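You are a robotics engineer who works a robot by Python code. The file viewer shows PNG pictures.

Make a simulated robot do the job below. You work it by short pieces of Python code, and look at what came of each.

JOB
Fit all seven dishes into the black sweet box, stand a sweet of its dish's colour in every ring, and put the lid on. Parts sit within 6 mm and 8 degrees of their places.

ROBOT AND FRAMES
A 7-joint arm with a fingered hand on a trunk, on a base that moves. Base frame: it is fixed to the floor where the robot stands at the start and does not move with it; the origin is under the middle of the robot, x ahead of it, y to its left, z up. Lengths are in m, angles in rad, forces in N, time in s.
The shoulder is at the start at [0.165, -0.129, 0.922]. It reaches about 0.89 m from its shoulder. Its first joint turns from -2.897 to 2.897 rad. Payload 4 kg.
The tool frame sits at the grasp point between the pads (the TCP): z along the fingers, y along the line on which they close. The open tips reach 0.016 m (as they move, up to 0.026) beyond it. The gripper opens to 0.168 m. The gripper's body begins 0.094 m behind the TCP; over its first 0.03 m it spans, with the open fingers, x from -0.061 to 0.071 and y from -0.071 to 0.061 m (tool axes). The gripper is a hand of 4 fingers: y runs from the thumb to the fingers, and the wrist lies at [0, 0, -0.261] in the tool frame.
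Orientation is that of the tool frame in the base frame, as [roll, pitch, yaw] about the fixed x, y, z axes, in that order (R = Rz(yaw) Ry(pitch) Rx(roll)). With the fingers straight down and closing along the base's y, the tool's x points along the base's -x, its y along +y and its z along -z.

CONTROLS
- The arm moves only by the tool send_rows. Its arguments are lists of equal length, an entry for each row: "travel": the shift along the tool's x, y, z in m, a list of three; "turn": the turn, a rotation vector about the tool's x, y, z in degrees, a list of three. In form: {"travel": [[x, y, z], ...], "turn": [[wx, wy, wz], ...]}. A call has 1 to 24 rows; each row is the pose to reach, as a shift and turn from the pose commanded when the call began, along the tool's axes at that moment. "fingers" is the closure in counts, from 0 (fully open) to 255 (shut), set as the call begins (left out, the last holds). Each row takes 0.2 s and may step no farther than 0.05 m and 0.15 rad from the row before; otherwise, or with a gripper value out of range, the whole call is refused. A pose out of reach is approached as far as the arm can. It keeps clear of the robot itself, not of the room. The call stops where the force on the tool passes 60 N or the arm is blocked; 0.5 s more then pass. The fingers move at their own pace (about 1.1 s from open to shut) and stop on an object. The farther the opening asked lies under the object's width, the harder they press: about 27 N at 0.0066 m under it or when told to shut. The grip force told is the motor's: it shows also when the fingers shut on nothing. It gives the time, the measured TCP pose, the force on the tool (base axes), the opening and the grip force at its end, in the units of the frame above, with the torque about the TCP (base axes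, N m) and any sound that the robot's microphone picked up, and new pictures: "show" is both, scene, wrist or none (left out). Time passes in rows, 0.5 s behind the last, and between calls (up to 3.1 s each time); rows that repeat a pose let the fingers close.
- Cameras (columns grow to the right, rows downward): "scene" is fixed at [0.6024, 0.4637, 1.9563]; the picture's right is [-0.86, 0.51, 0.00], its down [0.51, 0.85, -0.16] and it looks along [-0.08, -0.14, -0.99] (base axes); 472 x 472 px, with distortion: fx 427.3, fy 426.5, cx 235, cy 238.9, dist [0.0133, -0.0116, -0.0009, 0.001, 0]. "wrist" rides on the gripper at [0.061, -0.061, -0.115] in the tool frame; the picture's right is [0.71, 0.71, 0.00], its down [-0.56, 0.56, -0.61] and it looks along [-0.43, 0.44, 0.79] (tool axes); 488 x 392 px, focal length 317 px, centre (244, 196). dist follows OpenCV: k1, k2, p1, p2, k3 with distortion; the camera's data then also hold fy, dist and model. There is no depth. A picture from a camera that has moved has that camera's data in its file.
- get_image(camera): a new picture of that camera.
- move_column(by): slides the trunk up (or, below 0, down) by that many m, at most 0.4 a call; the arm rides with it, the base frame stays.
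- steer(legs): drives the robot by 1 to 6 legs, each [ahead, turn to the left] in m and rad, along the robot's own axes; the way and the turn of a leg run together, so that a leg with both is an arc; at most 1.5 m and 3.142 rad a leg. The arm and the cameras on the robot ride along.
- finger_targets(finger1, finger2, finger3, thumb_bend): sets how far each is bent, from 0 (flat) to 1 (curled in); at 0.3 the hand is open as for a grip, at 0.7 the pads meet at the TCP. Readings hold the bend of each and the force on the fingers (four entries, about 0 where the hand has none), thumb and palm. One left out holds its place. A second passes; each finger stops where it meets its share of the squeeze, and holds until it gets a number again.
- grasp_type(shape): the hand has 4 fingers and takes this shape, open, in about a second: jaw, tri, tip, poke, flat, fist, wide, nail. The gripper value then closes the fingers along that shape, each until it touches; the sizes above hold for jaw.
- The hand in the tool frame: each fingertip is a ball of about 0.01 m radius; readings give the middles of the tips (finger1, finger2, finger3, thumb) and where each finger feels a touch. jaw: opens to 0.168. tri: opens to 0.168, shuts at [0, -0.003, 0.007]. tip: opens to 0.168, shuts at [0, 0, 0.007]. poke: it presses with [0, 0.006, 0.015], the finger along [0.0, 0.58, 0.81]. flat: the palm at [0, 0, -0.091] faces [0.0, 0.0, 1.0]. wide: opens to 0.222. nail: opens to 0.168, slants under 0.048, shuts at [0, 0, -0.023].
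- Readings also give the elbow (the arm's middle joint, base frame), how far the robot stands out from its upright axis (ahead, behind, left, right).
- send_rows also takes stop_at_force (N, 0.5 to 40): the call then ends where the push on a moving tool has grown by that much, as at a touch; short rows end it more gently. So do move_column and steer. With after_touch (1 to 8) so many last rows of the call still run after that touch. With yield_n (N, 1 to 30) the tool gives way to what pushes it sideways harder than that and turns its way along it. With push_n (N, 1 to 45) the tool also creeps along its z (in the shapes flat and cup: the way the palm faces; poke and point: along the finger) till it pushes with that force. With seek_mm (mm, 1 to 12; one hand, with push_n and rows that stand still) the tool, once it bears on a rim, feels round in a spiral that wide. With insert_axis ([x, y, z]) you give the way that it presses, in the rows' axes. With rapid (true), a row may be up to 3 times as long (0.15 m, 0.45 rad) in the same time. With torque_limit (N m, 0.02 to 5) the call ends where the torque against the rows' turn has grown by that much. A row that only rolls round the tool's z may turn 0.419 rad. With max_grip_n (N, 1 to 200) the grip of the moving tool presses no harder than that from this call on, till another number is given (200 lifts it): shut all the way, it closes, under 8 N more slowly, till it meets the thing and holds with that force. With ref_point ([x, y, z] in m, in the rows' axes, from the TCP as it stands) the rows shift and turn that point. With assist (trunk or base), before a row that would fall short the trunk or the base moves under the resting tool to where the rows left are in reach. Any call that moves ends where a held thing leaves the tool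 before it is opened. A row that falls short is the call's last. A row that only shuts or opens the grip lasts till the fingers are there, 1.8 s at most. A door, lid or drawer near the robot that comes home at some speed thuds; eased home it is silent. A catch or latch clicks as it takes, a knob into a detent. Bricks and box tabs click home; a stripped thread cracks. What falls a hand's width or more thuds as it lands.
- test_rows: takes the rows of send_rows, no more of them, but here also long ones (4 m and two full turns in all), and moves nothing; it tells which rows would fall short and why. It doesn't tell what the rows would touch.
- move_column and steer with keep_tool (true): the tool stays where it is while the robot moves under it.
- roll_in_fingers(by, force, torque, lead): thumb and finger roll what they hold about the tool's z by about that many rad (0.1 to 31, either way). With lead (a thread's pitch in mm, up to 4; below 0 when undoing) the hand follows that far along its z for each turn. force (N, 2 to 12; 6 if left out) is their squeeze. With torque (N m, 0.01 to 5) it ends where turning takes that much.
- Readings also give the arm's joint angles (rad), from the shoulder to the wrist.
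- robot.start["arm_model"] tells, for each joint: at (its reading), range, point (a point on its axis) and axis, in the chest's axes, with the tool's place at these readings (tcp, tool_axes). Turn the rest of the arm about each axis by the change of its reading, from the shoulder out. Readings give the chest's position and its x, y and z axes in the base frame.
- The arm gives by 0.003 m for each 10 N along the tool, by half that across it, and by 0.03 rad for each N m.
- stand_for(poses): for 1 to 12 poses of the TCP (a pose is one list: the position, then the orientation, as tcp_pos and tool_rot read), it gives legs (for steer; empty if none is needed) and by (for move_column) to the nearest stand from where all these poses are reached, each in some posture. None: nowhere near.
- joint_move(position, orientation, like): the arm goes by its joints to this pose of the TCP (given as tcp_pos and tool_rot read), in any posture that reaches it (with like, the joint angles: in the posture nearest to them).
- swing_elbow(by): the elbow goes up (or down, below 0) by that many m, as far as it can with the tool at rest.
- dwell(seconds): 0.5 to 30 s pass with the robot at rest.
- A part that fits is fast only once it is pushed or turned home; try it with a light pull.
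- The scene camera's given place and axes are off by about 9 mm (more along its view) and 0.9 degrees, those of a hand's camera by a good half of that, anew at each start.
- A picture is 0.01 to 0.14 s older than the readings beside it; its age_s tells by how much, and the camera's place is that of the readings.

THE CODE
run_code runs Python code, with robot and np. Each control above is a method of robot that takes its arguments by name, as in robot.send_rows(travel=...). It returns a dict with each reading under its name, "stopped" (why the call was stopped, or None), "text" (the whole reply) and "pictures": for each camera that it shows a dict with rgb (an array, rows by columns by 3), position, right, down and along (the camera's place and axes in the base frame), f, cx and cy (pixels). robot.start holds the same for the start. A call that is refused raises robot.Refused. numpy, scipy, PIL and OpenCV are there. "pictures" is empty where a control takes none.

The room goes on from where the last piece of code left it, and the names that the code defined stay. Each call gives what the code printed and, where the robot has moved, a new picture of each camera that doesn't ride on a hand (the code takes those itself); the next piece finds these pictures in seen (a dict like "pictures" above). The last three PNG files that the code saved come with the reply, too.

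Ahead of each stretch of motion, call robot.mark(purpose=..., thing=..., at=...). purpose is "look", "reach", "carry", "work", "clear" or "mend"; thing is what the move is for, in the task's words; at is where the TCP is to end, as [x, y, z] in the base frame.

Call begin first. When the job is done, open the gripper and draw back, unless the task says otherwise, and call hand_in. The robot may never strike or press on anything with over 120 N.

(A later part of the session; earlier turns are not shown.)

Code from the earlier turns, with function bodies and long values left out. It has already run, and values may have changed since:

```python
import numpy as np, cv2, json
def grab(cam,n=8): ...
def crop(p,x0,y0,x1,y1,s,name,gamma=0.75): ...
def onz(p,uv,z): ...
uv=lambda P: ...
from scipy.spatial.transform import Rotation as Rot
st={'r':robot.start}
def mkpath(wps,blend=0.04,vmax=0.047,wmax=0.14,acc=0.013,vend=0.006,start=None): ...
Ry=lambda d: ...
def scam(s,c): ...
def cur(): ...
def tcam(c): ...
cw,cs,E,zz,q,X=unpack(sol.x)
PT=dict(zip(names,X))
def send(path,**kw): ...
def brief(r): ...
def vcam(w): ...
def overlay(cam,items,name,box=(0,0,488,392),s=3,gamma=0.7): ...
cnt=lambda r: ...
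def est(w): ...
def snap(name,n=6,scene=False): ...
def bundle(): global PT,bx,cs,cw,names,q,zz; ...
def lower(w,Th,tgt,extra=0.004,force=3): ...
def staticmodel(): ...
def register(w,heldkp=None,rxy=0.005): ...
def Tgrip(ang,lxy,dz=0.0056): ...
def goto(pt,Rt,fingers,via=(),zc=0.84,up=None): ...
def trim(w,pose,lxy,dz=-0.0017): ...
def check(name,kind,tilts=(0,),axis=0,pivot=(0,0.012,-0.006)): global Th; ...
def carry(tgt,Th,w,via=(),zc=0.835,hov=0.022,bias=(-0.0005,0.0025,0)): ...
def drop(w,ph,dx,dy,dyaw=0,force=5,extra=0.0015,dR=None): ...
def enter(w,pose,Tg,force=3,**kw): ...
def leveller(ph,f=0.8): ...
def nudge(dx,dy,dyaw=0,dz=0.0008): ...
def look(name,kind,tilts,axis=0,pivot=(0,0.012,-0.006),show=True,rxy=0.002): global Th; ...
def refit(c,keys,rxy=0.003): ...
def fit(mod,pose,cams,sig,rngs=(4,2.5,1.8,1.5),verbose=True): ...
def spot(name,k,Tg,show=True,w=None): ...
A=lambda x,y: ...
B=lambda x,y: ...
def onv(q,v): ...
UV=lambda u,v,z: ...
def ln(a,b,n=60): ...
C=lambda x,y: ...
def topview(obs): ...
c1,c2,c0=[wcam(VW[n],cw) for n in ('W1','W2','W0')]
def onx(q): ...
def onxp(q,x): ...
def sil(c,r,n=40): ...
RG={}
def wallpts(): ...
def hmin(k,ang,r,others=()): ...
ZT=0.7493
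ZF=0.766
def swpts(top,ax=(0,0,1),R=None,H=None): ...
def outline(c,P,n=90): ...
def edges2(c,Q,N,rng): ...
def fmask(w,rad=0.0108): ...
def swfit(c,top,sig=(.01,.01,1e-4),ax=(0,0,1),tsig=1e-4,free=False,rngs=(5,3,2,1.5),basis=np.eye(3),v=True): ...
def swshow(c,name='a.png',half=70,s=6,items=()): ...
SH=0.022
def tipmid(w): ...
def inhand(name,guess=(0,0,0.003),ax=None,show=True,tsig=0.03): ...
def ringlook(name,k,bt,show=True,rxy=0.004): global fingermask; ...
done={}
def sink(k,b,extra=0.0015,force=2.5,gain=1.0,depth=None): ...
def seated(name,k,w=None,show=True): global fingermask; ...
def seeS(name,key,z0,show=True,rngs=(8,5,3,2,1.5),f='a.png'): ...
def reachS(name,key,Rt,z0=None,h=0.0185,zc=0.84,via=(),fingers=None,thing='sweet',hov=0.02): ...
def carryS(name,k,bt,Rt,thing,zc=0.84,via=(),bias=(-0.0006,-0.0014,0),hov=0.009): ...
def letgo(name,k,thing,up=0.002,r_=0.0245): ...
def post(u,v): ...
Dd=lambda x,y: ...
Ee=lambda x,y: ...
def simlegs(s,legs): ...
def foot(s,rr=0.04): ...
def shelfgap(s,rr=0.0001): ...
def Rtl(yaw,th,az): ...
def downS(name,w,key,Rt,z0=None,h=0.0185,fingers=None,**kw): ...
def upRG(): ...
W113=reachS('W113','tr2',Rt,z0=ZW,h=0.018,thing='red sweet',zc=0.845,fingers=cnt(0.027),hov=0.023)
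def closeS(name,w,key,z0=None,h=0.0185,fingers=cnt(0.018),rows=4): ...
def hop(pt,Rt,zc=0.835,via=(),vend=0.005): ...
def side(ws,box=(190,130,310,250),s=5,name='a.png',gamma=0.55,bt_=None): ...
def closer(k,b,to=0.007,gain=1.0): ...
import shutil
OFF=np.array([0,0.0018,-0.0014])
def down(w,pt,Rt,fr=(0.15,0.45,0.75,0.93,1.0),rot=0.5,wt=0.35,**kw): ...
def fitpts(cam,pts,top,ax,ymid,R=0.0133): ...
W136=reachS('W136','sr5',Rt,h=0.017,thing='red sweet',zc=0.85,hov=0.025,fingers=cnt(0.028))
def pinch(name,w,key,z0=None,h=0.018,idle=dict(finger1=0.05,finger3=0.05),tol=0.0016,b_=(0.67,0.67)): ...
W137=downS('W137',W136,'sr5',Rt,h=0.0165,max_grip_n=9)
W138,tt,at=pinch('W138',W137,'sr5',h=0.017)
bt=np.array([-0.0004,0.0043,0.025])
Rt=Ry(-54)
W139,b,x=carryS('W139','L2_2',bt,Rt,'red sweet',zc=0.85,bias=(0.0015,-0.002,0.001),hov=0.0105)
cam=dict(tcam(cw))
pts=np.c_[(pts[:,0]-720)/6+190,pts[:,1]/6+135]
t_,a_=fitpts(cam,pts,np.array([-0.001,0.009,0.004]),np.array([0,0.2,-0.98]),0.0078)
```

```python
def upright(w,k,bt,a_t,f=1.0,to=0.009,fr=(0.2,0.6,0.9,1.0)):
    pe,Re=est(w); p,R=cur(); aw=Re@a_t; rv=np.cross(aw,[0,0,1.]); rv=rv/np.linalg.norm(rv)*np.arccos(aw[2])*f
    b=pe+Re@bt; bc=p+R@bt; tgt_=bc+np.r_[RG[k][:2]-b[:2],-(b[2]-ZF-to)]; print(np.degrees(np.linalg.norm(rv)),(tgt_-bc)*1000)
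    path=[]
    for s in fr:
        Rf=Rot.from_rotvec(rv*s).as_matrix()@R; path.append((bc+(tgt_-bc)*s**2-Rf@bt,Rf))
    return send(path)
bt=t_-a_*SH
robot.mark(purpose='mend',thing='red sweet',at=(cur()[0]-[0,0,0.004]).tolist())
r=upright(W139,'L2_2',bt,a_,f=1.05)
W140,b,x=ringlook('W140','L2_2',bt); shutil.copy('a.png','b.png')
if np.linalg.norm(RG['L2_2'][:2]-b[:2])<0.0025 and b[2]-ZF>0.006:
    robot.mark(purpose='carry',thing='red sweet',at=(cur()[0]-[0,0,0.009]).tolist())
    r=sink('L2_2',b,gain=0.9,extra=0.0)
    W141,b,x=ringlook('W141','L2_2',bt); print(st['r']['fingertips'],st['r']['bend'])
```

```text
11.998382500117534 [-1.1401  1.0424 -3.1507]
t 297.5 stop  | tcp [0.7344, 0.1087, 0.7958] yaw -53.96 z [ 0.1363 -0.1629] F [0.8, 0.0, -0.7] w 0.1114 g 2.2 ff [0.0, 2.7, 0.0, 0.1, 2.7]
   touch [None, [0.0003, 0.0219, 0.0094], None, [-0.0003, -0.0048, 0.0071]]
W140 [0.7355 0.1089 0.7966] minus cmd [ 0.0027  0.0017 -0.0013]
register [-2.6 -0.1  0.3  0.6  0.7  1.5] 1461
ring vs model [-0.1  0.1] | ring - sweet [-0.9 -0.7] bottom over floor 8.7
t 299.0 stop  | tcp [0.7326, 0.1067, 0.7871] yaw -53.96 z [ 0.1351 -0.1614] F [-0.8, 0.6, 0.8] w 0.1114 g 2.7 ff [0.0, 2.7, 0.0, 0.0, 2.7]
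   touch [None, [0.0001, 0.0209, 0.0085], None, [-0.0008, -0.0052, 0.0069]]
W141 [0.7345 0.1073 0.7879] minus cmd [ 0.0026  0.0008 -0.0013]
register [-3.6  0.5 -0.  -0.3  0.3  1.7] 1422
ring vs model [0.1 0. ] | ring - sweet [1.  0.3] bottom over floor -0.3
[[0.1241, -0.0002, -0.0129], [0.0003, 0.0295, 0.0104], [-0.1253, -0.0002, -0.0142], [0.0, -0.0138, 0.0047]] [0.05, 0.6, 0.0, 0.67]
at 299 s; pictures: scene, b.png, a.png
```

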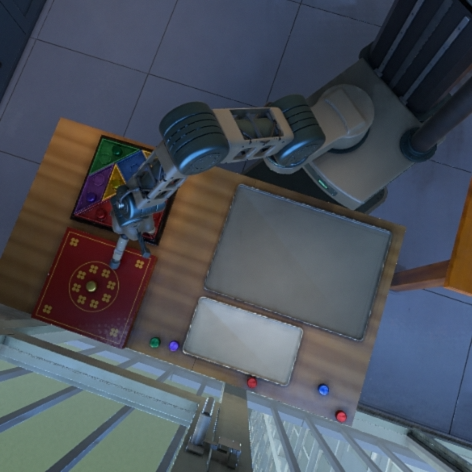

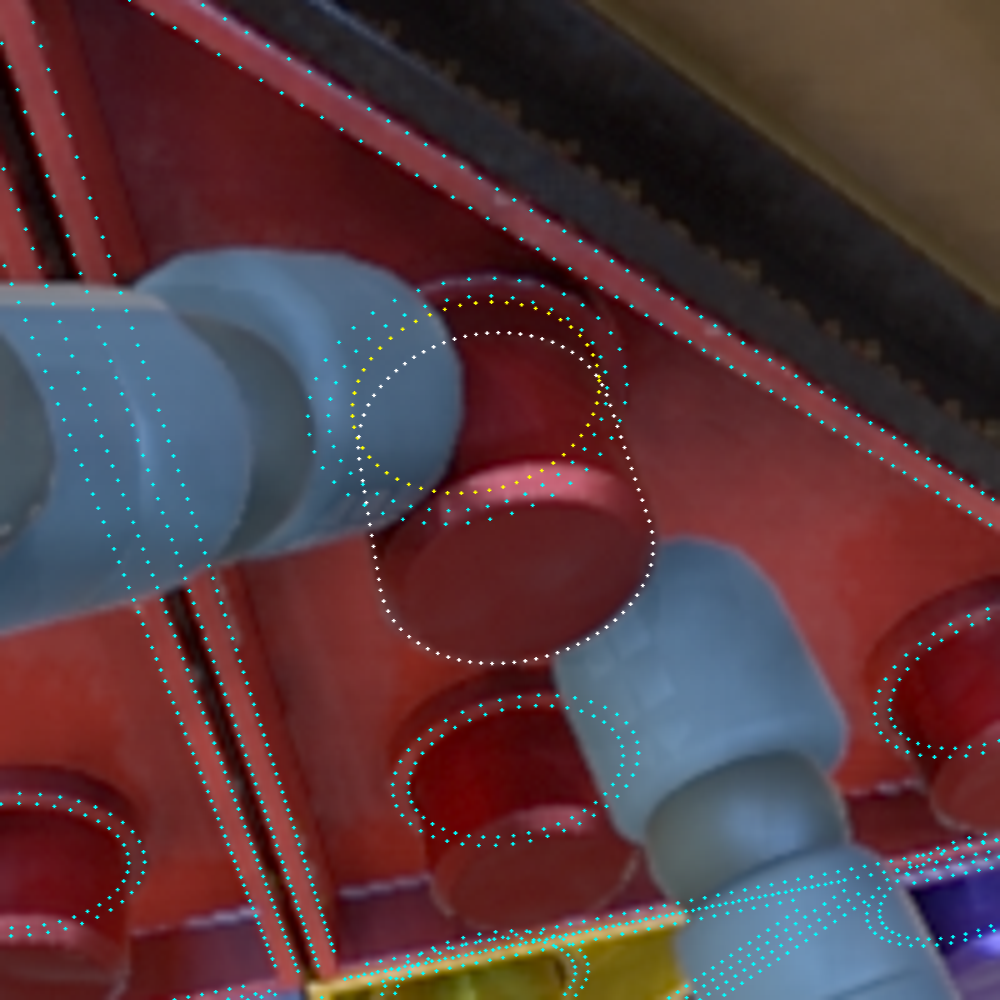

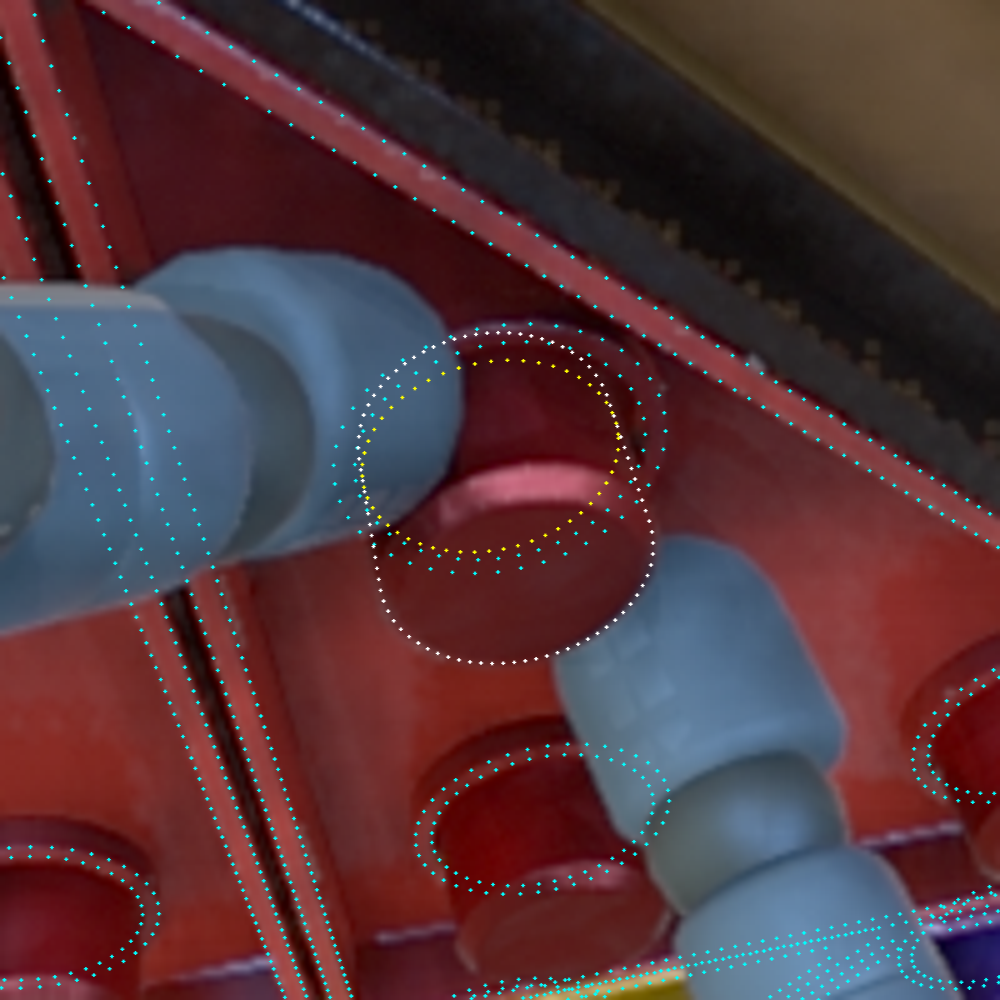

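```python
robot.mark(purpose='clear',thing='red sweet',at=(cur()[0]+[0,0,0.034]).tolist())
r=robot.finger_targets(finger2=0.565,thumb_bend=0.652); st['r']=r; brief(r); print(r['fingertips'],r['bend'])
assert r['finger forces'][1]<0.5
p,R=cur(); aw=-R[:,1]*[1,1,0]
r=send([(p+[0,0,0.007]+aw*0.001,R),(p+[0,0,0.02]+aw*0.002,R),(p+[0,0,0.034]+aw*0.002,R)])
W142=seated('W142','L2_2'); done['L2_2']=RG['L2_2']; shutil.copy('a.png','b.png')
Rt=Rtl(41,2.5,-49)
W143=reachS('W143','sb',Rt,h=0.017,thing='blue sweet',zc=0.85,hov=0.025,fingers=cnt(0.027),via=[(0.56,0.56)])
print(st['r']['fingertips']); overlay(vcam(W143),[],'c.png',s=2)
```

```text
t 300.3 stop  | tcp [0.733, 0.1066, 0.7873] yaw -53.96 z [ 0.1351 -0.1614] F [1.5, -0.9, 1.1] w 0.1124 g 0.4 ff [0.0, 0.0, 0.1, 0.0, 1.0]
   mean force [0.09, -0.09, 0.62]
   touch [None, None, None, [-0.0065, -0.0311, 0.0044]]
[[0.1241, -0.0002, -0.0129], [0.0003, 0.0342, 0.0094], [-0.1253, -0.0002, -0.0142], [-0.0003, -0.0194, 0.0073]] [0.05, 0.57, 0.0, 0.65]
t 301.4 stop  | tcp [0.7317, 0.1087, 0.8204] yaw -53.96 z [ 0.1351 -0.1614] F [0.0, -0.3, 0.5] w 0.1127 g 0.0 ff [0.0, 0.1, 0.0, 0.0, 0.0]
W142 [0.7332 0.1084 0.8214] minus cmd [ 0.0024  0.0003 -0.0019]
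register [-3.2  0.4 -0.3  0.9  0.4  2.3] 1691
sweet [0.7366 0.1025 0.7883] shift [-1.   1.8  0.3] tilt [0. 0.] R,H  n 63 med 0.37
19 rows every row is in reach

t 305.6 stop  | tcp [0.5142, 0.7583, 0.7965] yaw 41.09 z [ 0.0285 -0.0335] F [0.5, 1.0, 0.2] w 0.0344 g 0.0 ff [0.0, 0.0, 0.0, 0.0, 0.1]
W143 [0.5148 0.7586 0.7969] minus cmd [ 0.0002  0.0036 -0.0014]
sweet [0.516  0.7549 0.7713] shift [ 1.2  0.2 -0. ] tilt [ 0. -0.] R,H  n 72 med 0.24
in tool [-0.0024 -0.0015  0.0257]
[[0.1241, -0.0002, -0.0129], [0.0006, 0.0257, 0.0058], [-0.1235, -0.0006, -0.0119], [-0.0001, -0.0274, 0.0065]]
at 306 s; pictures: scene, b.png, a.png, c.png
```

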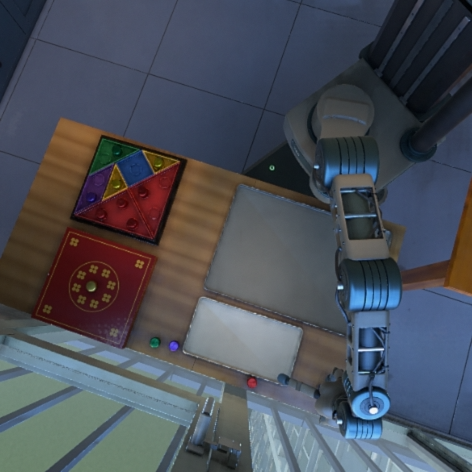

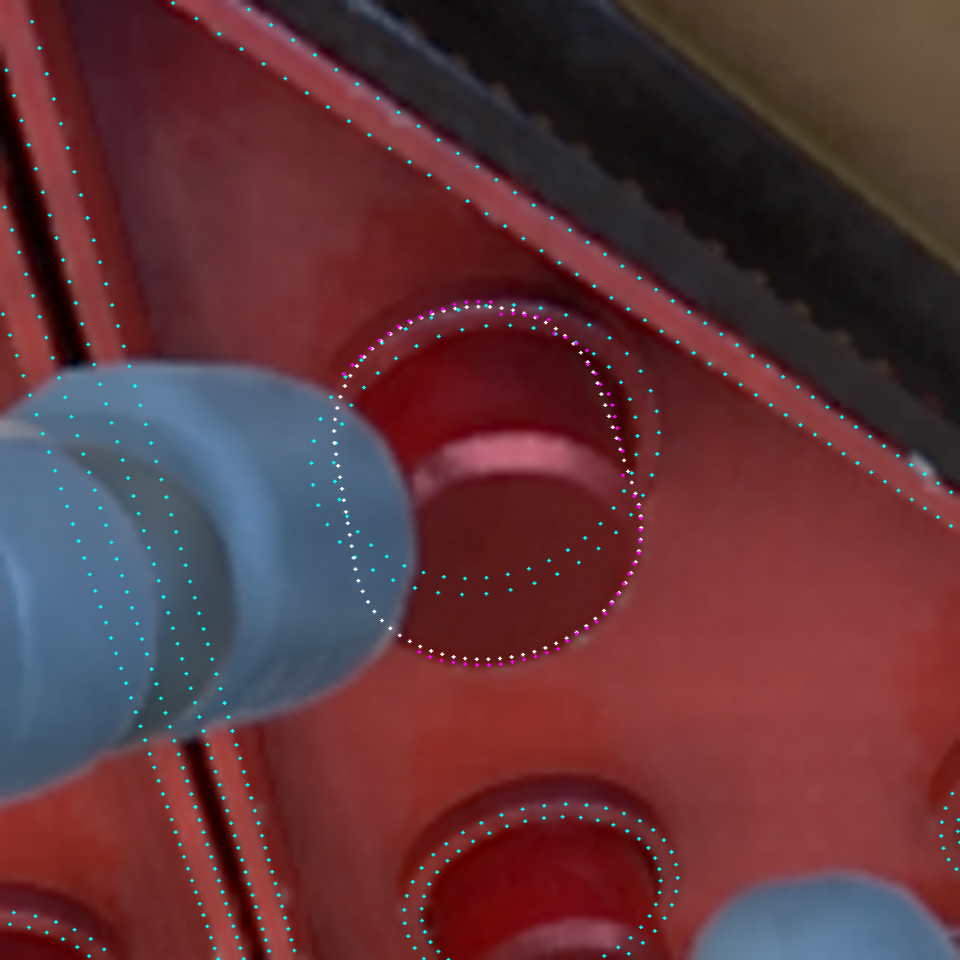

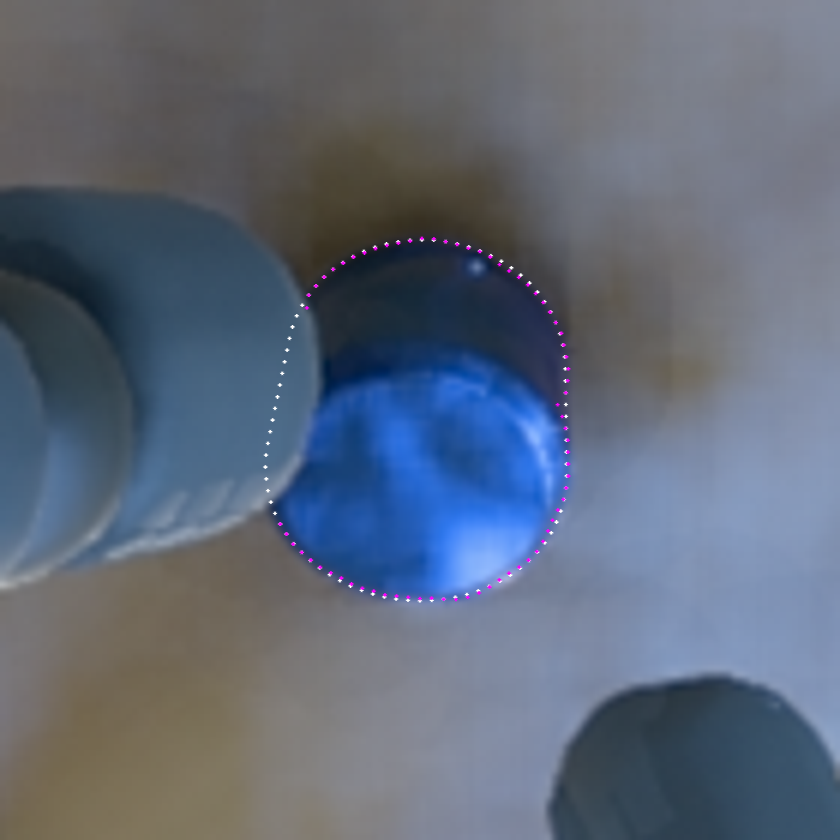

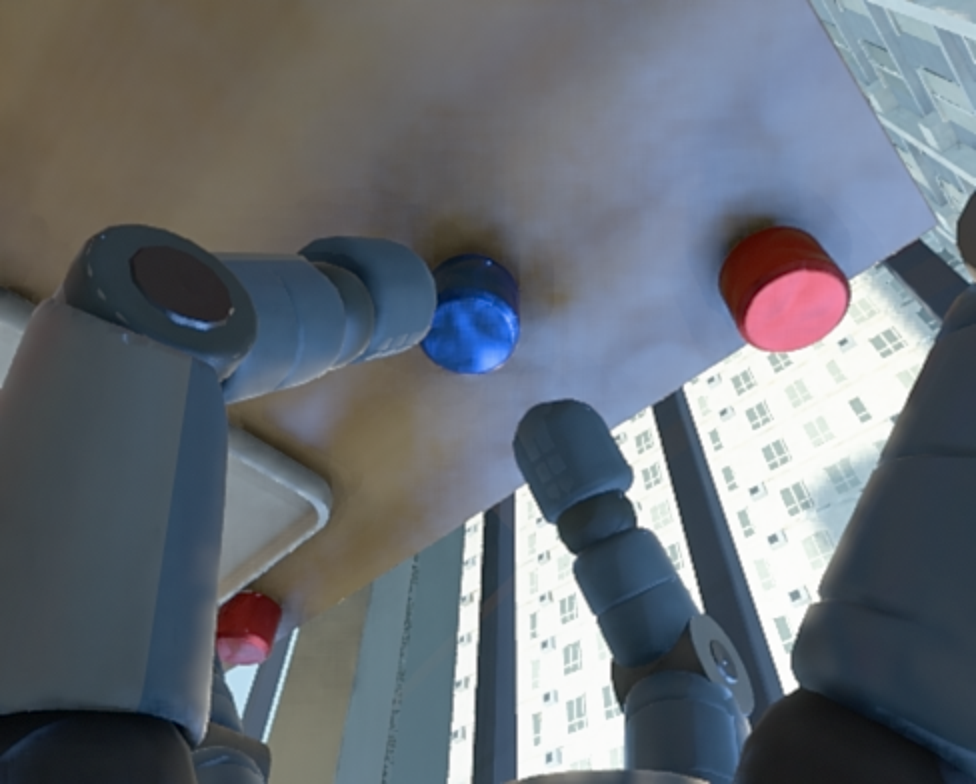

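```python
W144=downS('W144',W143,'sb',Rt,h=0.0172,fingers=cnt(0.028),max_grip_n=5)
W145,tt,at=closeS('W145',W144,'sb',h=0.0172,fingers=255)
c143=vcam(W143); c113=vcam(W113); H2=lambda x,y:(x/2,y/2)
print('stile right edge',topview([(c143,H2(357,680)),(c113,H2(742,580))]),topview([(c143,H2(357,680)),(c1,C(930,340))]),topview([(c113,H2(742,580)),(c2,C(490,320))]))
print('glass line',topview([(c143,H2(402,660)),(c113,H2(760,545))]))
c=vcam(W143); c['mask']=fmask(W143); t6,_=swfit(c,np.r_[PT['sr6'][:2],ZT+SH]); print(uv(t6)); PT['sr6']=t6
```

```text
t 307.0 stop  | tcp [0.5148, 0.7537, 0.7742] yaw 41.09 z [ 0.0285 -0.0335] F [0.4, -0.3, -0.4] w 0.0371 g 0.1 ff [0.0, 0.1, 0.0, 0.0, 0.0]
W144 [0.5149 0.7551 0.7738] minus cmd [-0.0008  0.0024 -0.001 ]
sweet [0.5161 0.7545 0.7713] shift [ 0.1 -0.4 -0. ] tilt [-0. -0.] R,H  n 82 med 0.33
in tool [-0.0012  0.0005  0.0026]
trim [ 0.6 -0.5 -0.4]
t 308.9 stop  | tcp [0.5156, 0.7526, 0.7725] yaw 41.09 z [ 0.03   -0.0335] F [-0.1, 0.2, -0.2] w 0.023 g 5.3 ff [0.1, 4.5, 0.1, 0.0, 4.6]
   mean force [0.21, -0.01, 0.04]
   touch [None, [-0.0011, 0.0154, 0.0068], None, [0.0003, -0.0119, 0.0065]]
idle [0.1045, -0.0004, 0.0009] [-0.106, 0.0003, 0.0013]
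W145 [0.5156 0.7541 0.773 ] minus cmd [-0.0006  0.0018 -0.0015]
sweet [0.5179 0.7543 0.7705] shift [-1.3  0.1 -0.4] tilt [-0.7  0.5] R,H  n 55 med 0.24
top in tool [-0.0013  0.0019  0.0026] bottom [-0.0001  0.0021  0.0245] tips [[-0.0011, 0.0221, 0.006], [0.0003, -0.0185, 0.0072]]
stile right edge [0.051 0.986] [0.055 0.983] [0.048 0.993]
glass line [0.055 1.008]
sweet [0.5126 0.8358 0.7713] shift [ 2.   1.3 -0. ] tilt [-0. -0.] R,H  n 60 med 0.13
[0.294 0.935]
at 309 s; pictures: scene, a.png
```

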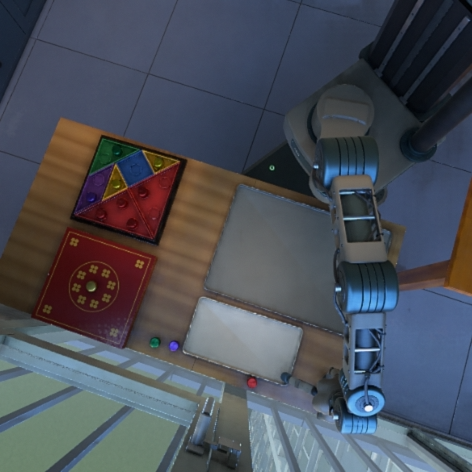

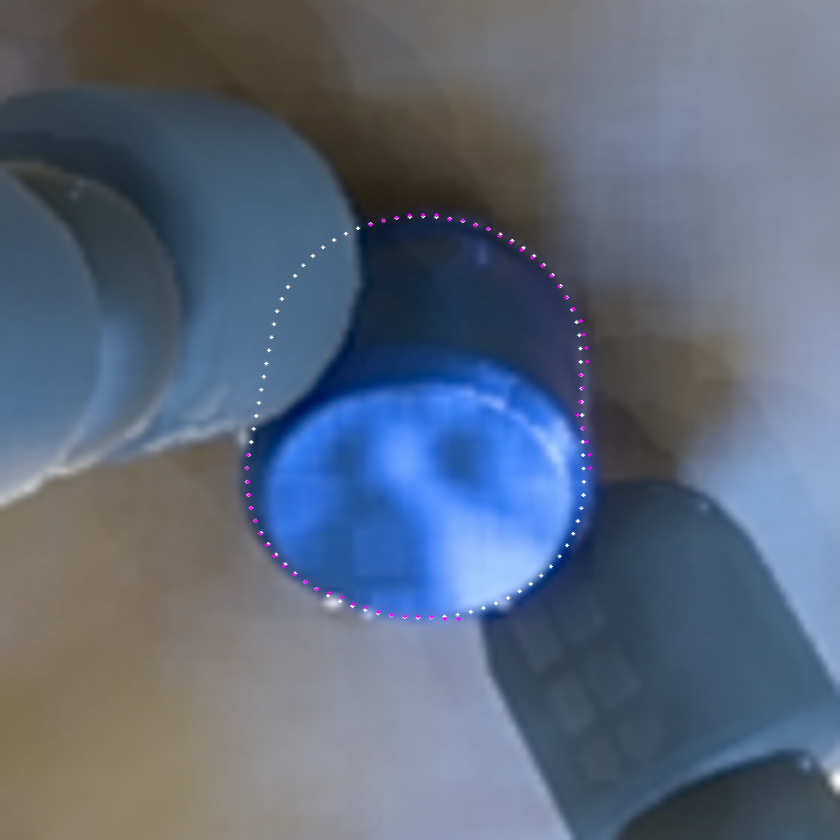

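```python
bt=np.array([0.0003,0.002,0.0241]); Rt=Rtl(42.4,1.0,-48)
W146,b,x=carryS('W146','Q_0',bt,Rt,'blue sweet',zc=0.85,bias=(0.0005,-0.002,0.002),hov=0.0105,via=[(0.56,0.55)])
side([W145,W146],bt_=bt,s=6,box=(185,130,305,250),name='b.png')
```

```text
23 rows every row is in reach

t 310.6 stop stopped in row 7: the held thing left the tool; the commanded pose is now the measured one | tcp [0.5368, 0.6595, 0.8449] yaw 41.33 z [ 0.0323 -0.0328] F [1.0, 0.9, 0.9] w 0.0109 g 0.1 ff [0.1, 0.0, 0.0, 0.0, 0.1]
   heard thud
W146 [0.5388 0.6577 0.8457] minus cmd [ 0.002  -0.0018  0.0008]
Traceback (most recent call last):
  File "code128", line 16, in ringlook
    try: c=register(w,rxy=rxy)
           ~~~~~~~~^^^^^^^^^^^
  File "code57", line 18, in register
    s=least_squares(f,E,x_scale=0.001); E=s.x
  File "code57", line 16, in f
    d=((proj(wcam(w,cw,e),P[ok])-q_[ok])*n[ok]).sum(1)/0.5
        ~~~~^^^^^^^^^^^^^^^^^^^^
  File "code3", line 19, in proj
    return cv2.projectPoints(c,np.zeros(3),np.zeros(3),K,dist)[0].reshape(-1,2)
           ^^^^^^^^^^^^^^^^^^^^^^^^^^^^^^^^^^^^^^^^^^^^^^^^^^^^^^^^^^^^^^
AttributeError: 'NoneType' object has no attribute 'reshape'
at 311 s; pictures: scene
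```

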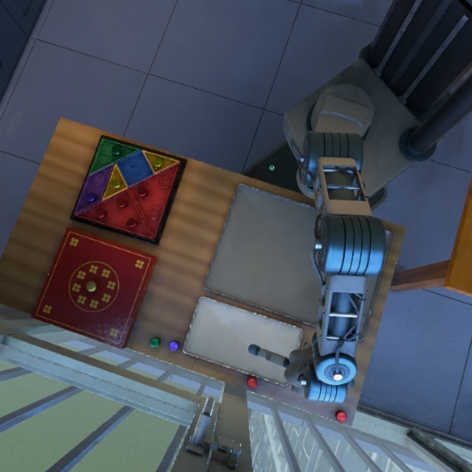

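```python
W147=snap('W147',scene=True); overlay(vcam(W147),[],'a.png',s=2)
S5=scam(W147['scene'],cs); crop(S5,170,230,420,450,4,'b.png',gamma=0.7)
print(st['r']['text'])
```

```text
W147 [0.5388 0.6577 0.8457] minus cmd [ 0.002  -0.0018  0.0008]
clock: 310.6
tcp_pos: [0.5368, 0.6595, 0.8449]
tool_rot: [3.139, 0.046, 2.292]
force: [1.0, 0.9, 0.9]
moment: [-0.04, 0.03, -0.03]
gripper_width: 0.0109
gripper_force: 0.1
shape: tip
bend: [0.07, 0.67, 0.06, 0.68]
finger forces: [0.1, 0.0, 0.0, 0.0, 0.1, 0.0]
fingertips: [[0.122, 0.0005, -0.0114], [0.0003, 0.0172, 0.0054], [-0.1219, -0.0002, -0.0114], [-0.0002, -0.0127, 0.0066]]
joint angles: [-0.565, -0.305, 0.759, 1.532, 0.066, 0.855, 0.218]
elbow: [0.3948, 0.4678, 1.2694]
joints allow a turn about the tool's z of: [2.967, -3.316]
trunk travel left (down, up): [-0.586, 0.004]
robot x, y, heading: [0.0904, 0.1819, 0.122]
stands out: [0.583, 0.255, 0.538, 0.267]
chest position: [0.0918, 0.1864, 1.1023]
chest axes: [[0.9931, 0.1174, 0.0001], [-0.1174, 0.9931, -0.0036], [-0.0006, 0.0036, 1.0]]
heard: thud
stopped in row 7: the held thing left the tool; the commanded pose is now the measured one
at 311 s; pictures: a.png, b.png
```

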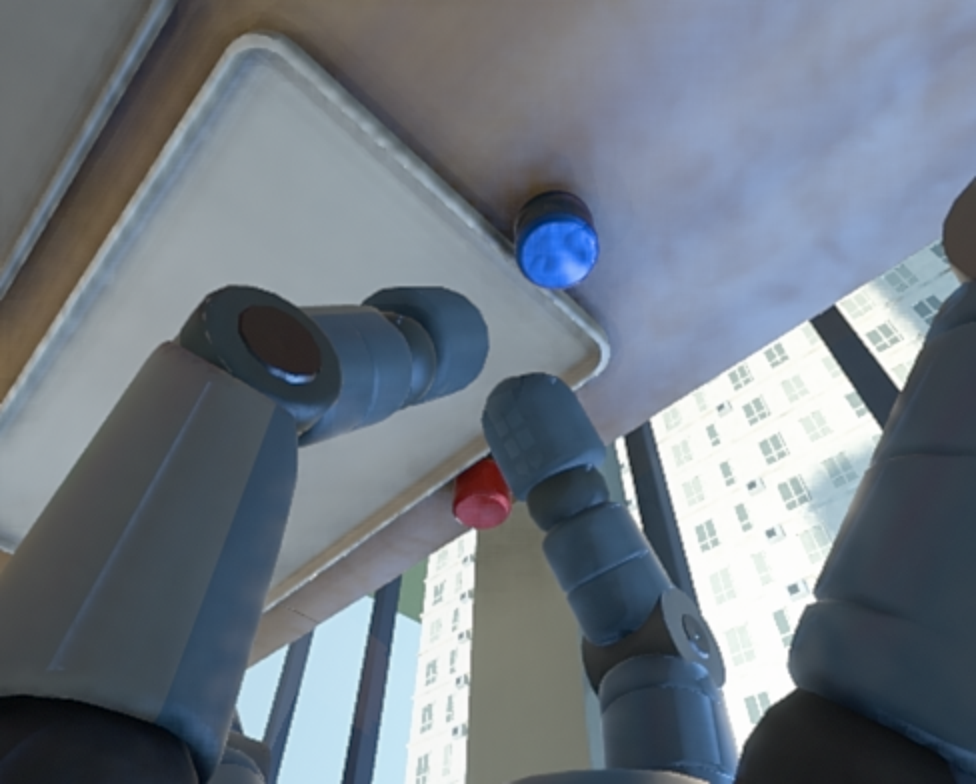

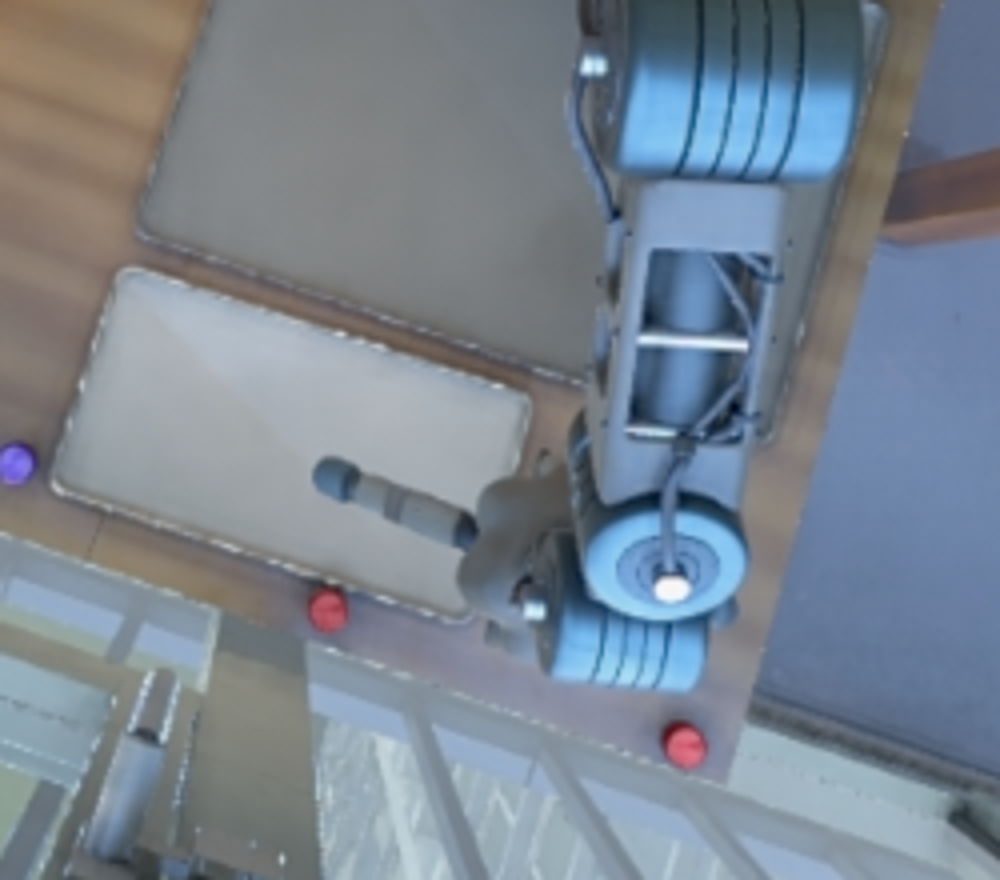

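```python
c=vcam(W147); c['mask']=fmask(W147)
g=onz(c,(558/2,250/2),ZT+SH); print(g,uv(g))
t_,a_=swfit(c,g,sig=(.01,.01,.02),tsig=0.2); print(uv(t_),a_)
swshow(c,half=50,s=9)
t2,_=swfit(c,g); print(uv(t2))
for q in ((330,85),(440,185),(590,318),(607,350)): print([uv(onz(c,H2(*q),z)).round(4).tolist() for z in (0.760,0.765)])
w2=grab('wrist',2); print(abs(w2['rgb']-W147['rgb']).mean(), w2['position']-W147['position'])
```

```text
[0.5418 0.68   0.7713] [0.158 0.855]
sweet [0.5461 0.6804 0.768 ] shift [ 4.3  0.4 -3.3] tilt [-0.5  2.8] R,H  n 87 med 0.15
[0.155 0.859] [0.0487 0.0095 0.9988]
sweet [0.5439 0.6801 0.7713] shift [ 2.1  0.1 -0. ] tilt [-0. -0.] R,H  n 88 med 0.23
[0.156 0.857]
[[0.141, 0.776], [0.143, 0.776]]
[[0.142, 0.817], [0.144, 0.816]]
[[0.145, 0.888], [0.147, 0.885]]
[[0.141, 0.904], [0.143, 0.9]]
2.5740905310211515 [0. 0. 0.]
at 311 s; pictures: a.png
```

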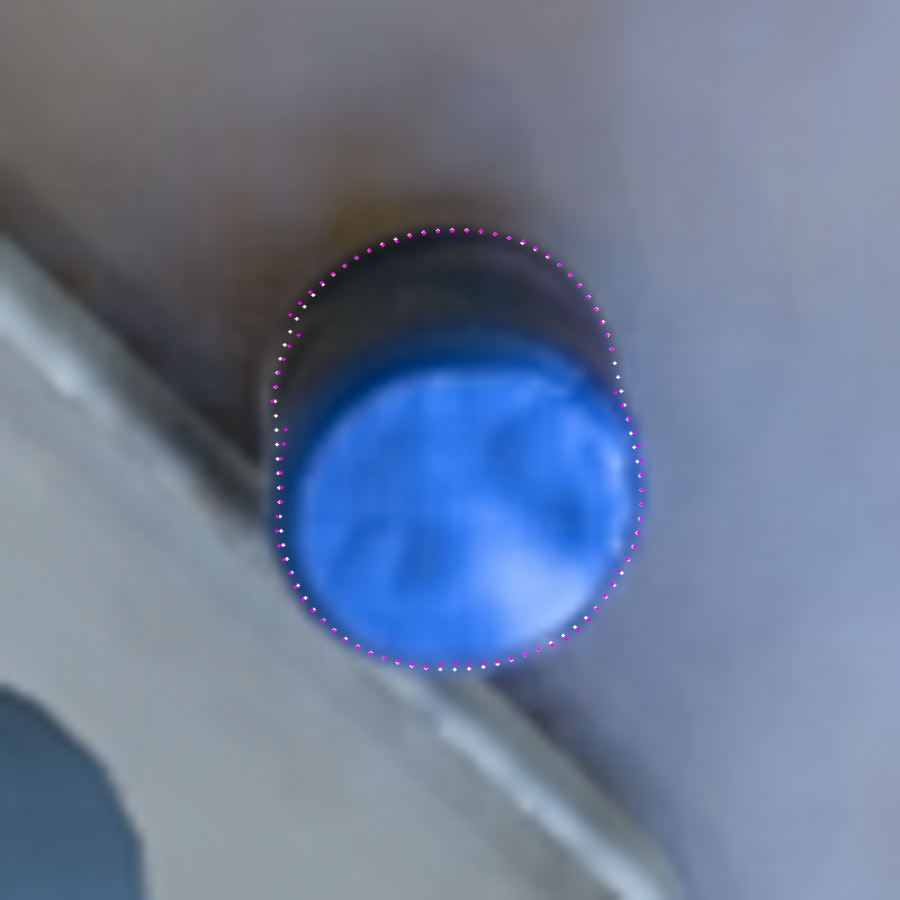

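```python
PT['sb']=t2; Rt=Ry(40); pg=np.r_[t2[:2],ZT+0.016+0.007]
robot.mark(purpose='mend',thing='blue sweet',at=pg.tolist())
st['cmd']=(W147['tp']-OFF,W147['tR'].copy())
path=mkpath([(pg+[0,0,0.045]-OFF,Rt),(pg+[0,0,0.024]-OFF,Rt)],blend=0.015,vend=0.006)
r=send(path,fingers=cnt(0.028),max_grip_n=9)
W148=seeS('W148','sb',ZT); overlay(vcam(W148),[],'b.png',s=2)
```

```text
t 312.0 stop  | tcp [0.5431, 0.6783, 0.7965] yaw 40.00 z [ 0.0011 -0.0004] F [0.4, 0.0, 1.1] w 0.0344 g 0.1 ff [0.1, 0.1, 0.0, 0.0, 0.1]
W148 [0.5427 0.6795 0.7964] minus cmd [-0.0012  0.0012 -0.0013]
sweet [0.5462 0.6772 0.7713] shift [ 2.3 -2.9 -0. ] tilt [-0. -0.] R,H  n 76 med 0.14
in tool [-0.0041  0.0012  0.0251]
at 312 s; pictures: scene, a.png, b.png
```

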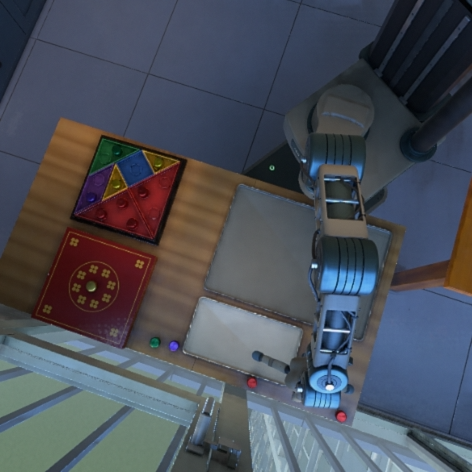

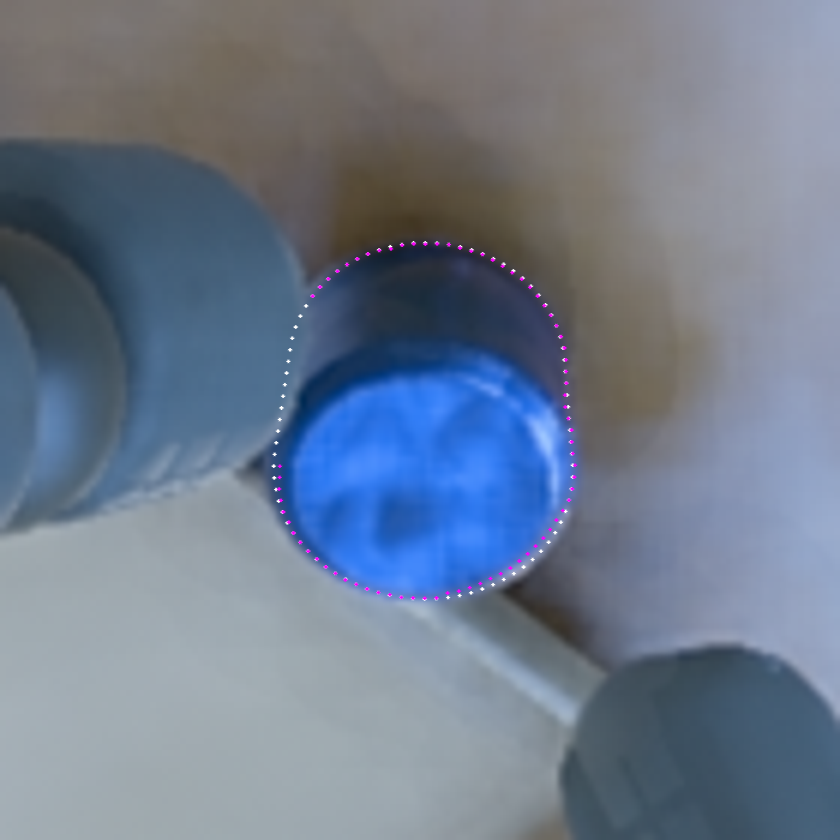

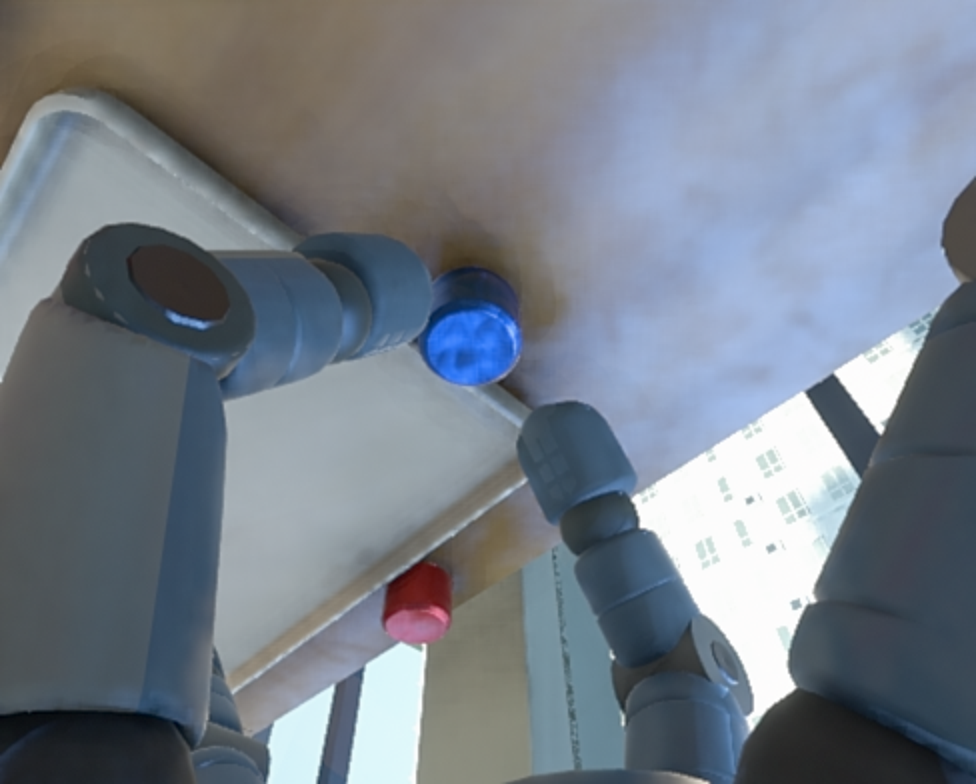

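```python
W149=downS('W149',W148,'sb',Rt,h=0.0162,stop_at_force=3)
def closeS(name,w,key,z0=None,h=0.0185,fingers=255,rows=3,grip=5):
    z0=z0 or ZT; p,R=cur(); d=np.r_[PT[key][:2],z0+h]-(w['tp']+w['tR']@np.r_[tipmid(w)[:2],0.007]); print('trim',(d*1000).round(1)); assert abs(d).max()<0.005
    d[:2]*=0.8; r=send([(p+d,R)]*rows,fingers=fingers,max_grip_n=grip); print('idle',r['fingertips'][0],r['fingertips'][2])
    return inhand(name)
W150,tt,at=closeS('W150',W149,'sb',h=0.0162,grip=9)
```

```text
t 313.6 stop  | tcp [0.5451, 0.6761, 0.7715] yaw 40.00 z [0.0019 0.0003] F [0.7, 1.2, 0.8] w 0.0344 g 0.1 ff [0.0, 0.0, 0.1, 0.0, 0.1]
W149 [0.5449 0.6775 0.7719] minus cmd [-0.0017  0.0019 -0.002 ]
sweet [0.5459 0.677  0.7713] shift [-0.3 -0.1 -0. ] tilt [ 0. -0.] R,H  n 69 med 0.23
in tool [-0.001   0.0005  0.0006]
trim [ 1.6 -0.1  0.6]
t 314.7 stop  | tcp [0.5465, 0.6774, 0.7717] yaw 40.00 z [0.0019 0.0003] F [0.4, -0.1, -0.9] w 0.0221 g 8.5 ff [0.1, 7.6, 0.0, 0.0, 7.7]
   mean force [0.05, -0.39, 0.7]
   touch [None, [0.0, 0.0137, 0.0066], None, [0.0, -0.0131, 0.0073]]
idle [0.1199, 0.0004, -0.0084] [-0.1208, -0.0005, -0.0103]
W150 [0.5461 0.6785 0.7724] minus cmd [-0.0018  0.003  -0.0021]
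sweet [0.5465 0.6783 0.7716] shift [-0.4  0.3 -2.2] tilt [-1.  0.] R,H  n 52 med 0.25
top in tool [-0.0004  0.0002  0.0008] bottom [-0.0004  0.0006  0.0228] tips [[-0.0001, 0.0204, 0.0071], [0.0008, -0.0207, 0.006]]
at 315 s; pictures: scene, a.png
```

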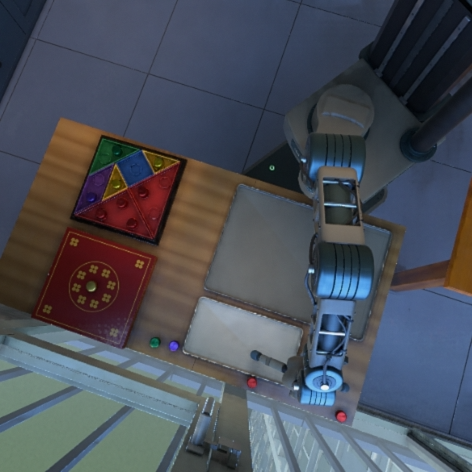

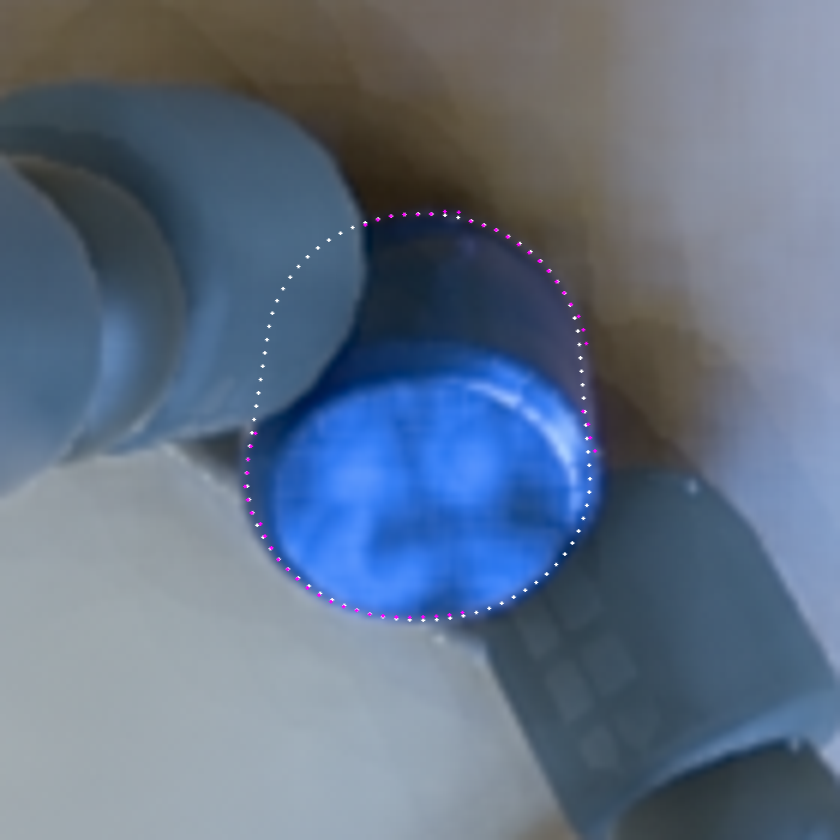

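```python
def carryS(name,k,bt,Rt,thing,zc=0.84,via=(),bias=(-0.0006,-0.0014,0),hov=0.009):
    pt=np.r_[RG[k][:2],ZF+hov]-Rt@bt
    robot.mark(purpose='carry',thing=thing,at=(pt-[0,0,hov]).tolist())
    r=send(hop(pt+bias,Rt,zc=zc,via=via)); assert r['stopped'] is None
    return ringlook(name,k,bt)
bt=np.array([0.0,0.0005,0.0226]); Rt=Ry(42.4)
W151,b,x=carryS('W151','Q_0',bt,Rt,'blue sweet',zc=0.84,bias=(0.0005,-0.002,0.002),hov=0.0105)
side([W150,W151],bt_=bt,s=6,box=(185,130,305,250),name='b.png')
```

```text
21 rows every row is in reach

t 319.4 stop  | tcp [0.6509, -0.0397, 0.7978] yaw 42.24 z [ 0.0025 -0.0004] F [-0.1, 0.3, 0.7] w 0.0221 g 9.2 ff [0.1, 8.5, 0.1, 0.0, 8.4]
   touch [None, [0.0005, 0.0131, 0.0058], None, [-0.0005, -0.0132, 0.0055]]
W151 [ 0.6515 -0.0382  0.7978] minus cmd [-0.0027  0.0012 -0.0033]
register [ 0.8  0.4 -0.3 -0.3 -0.4  1.9] 1347
ring vs model [-0.1  0.3] | ring - sweet [1.4 0.5] bottom over floor 8.9
at 319 s; pictures: scene, a.png, b.png
```

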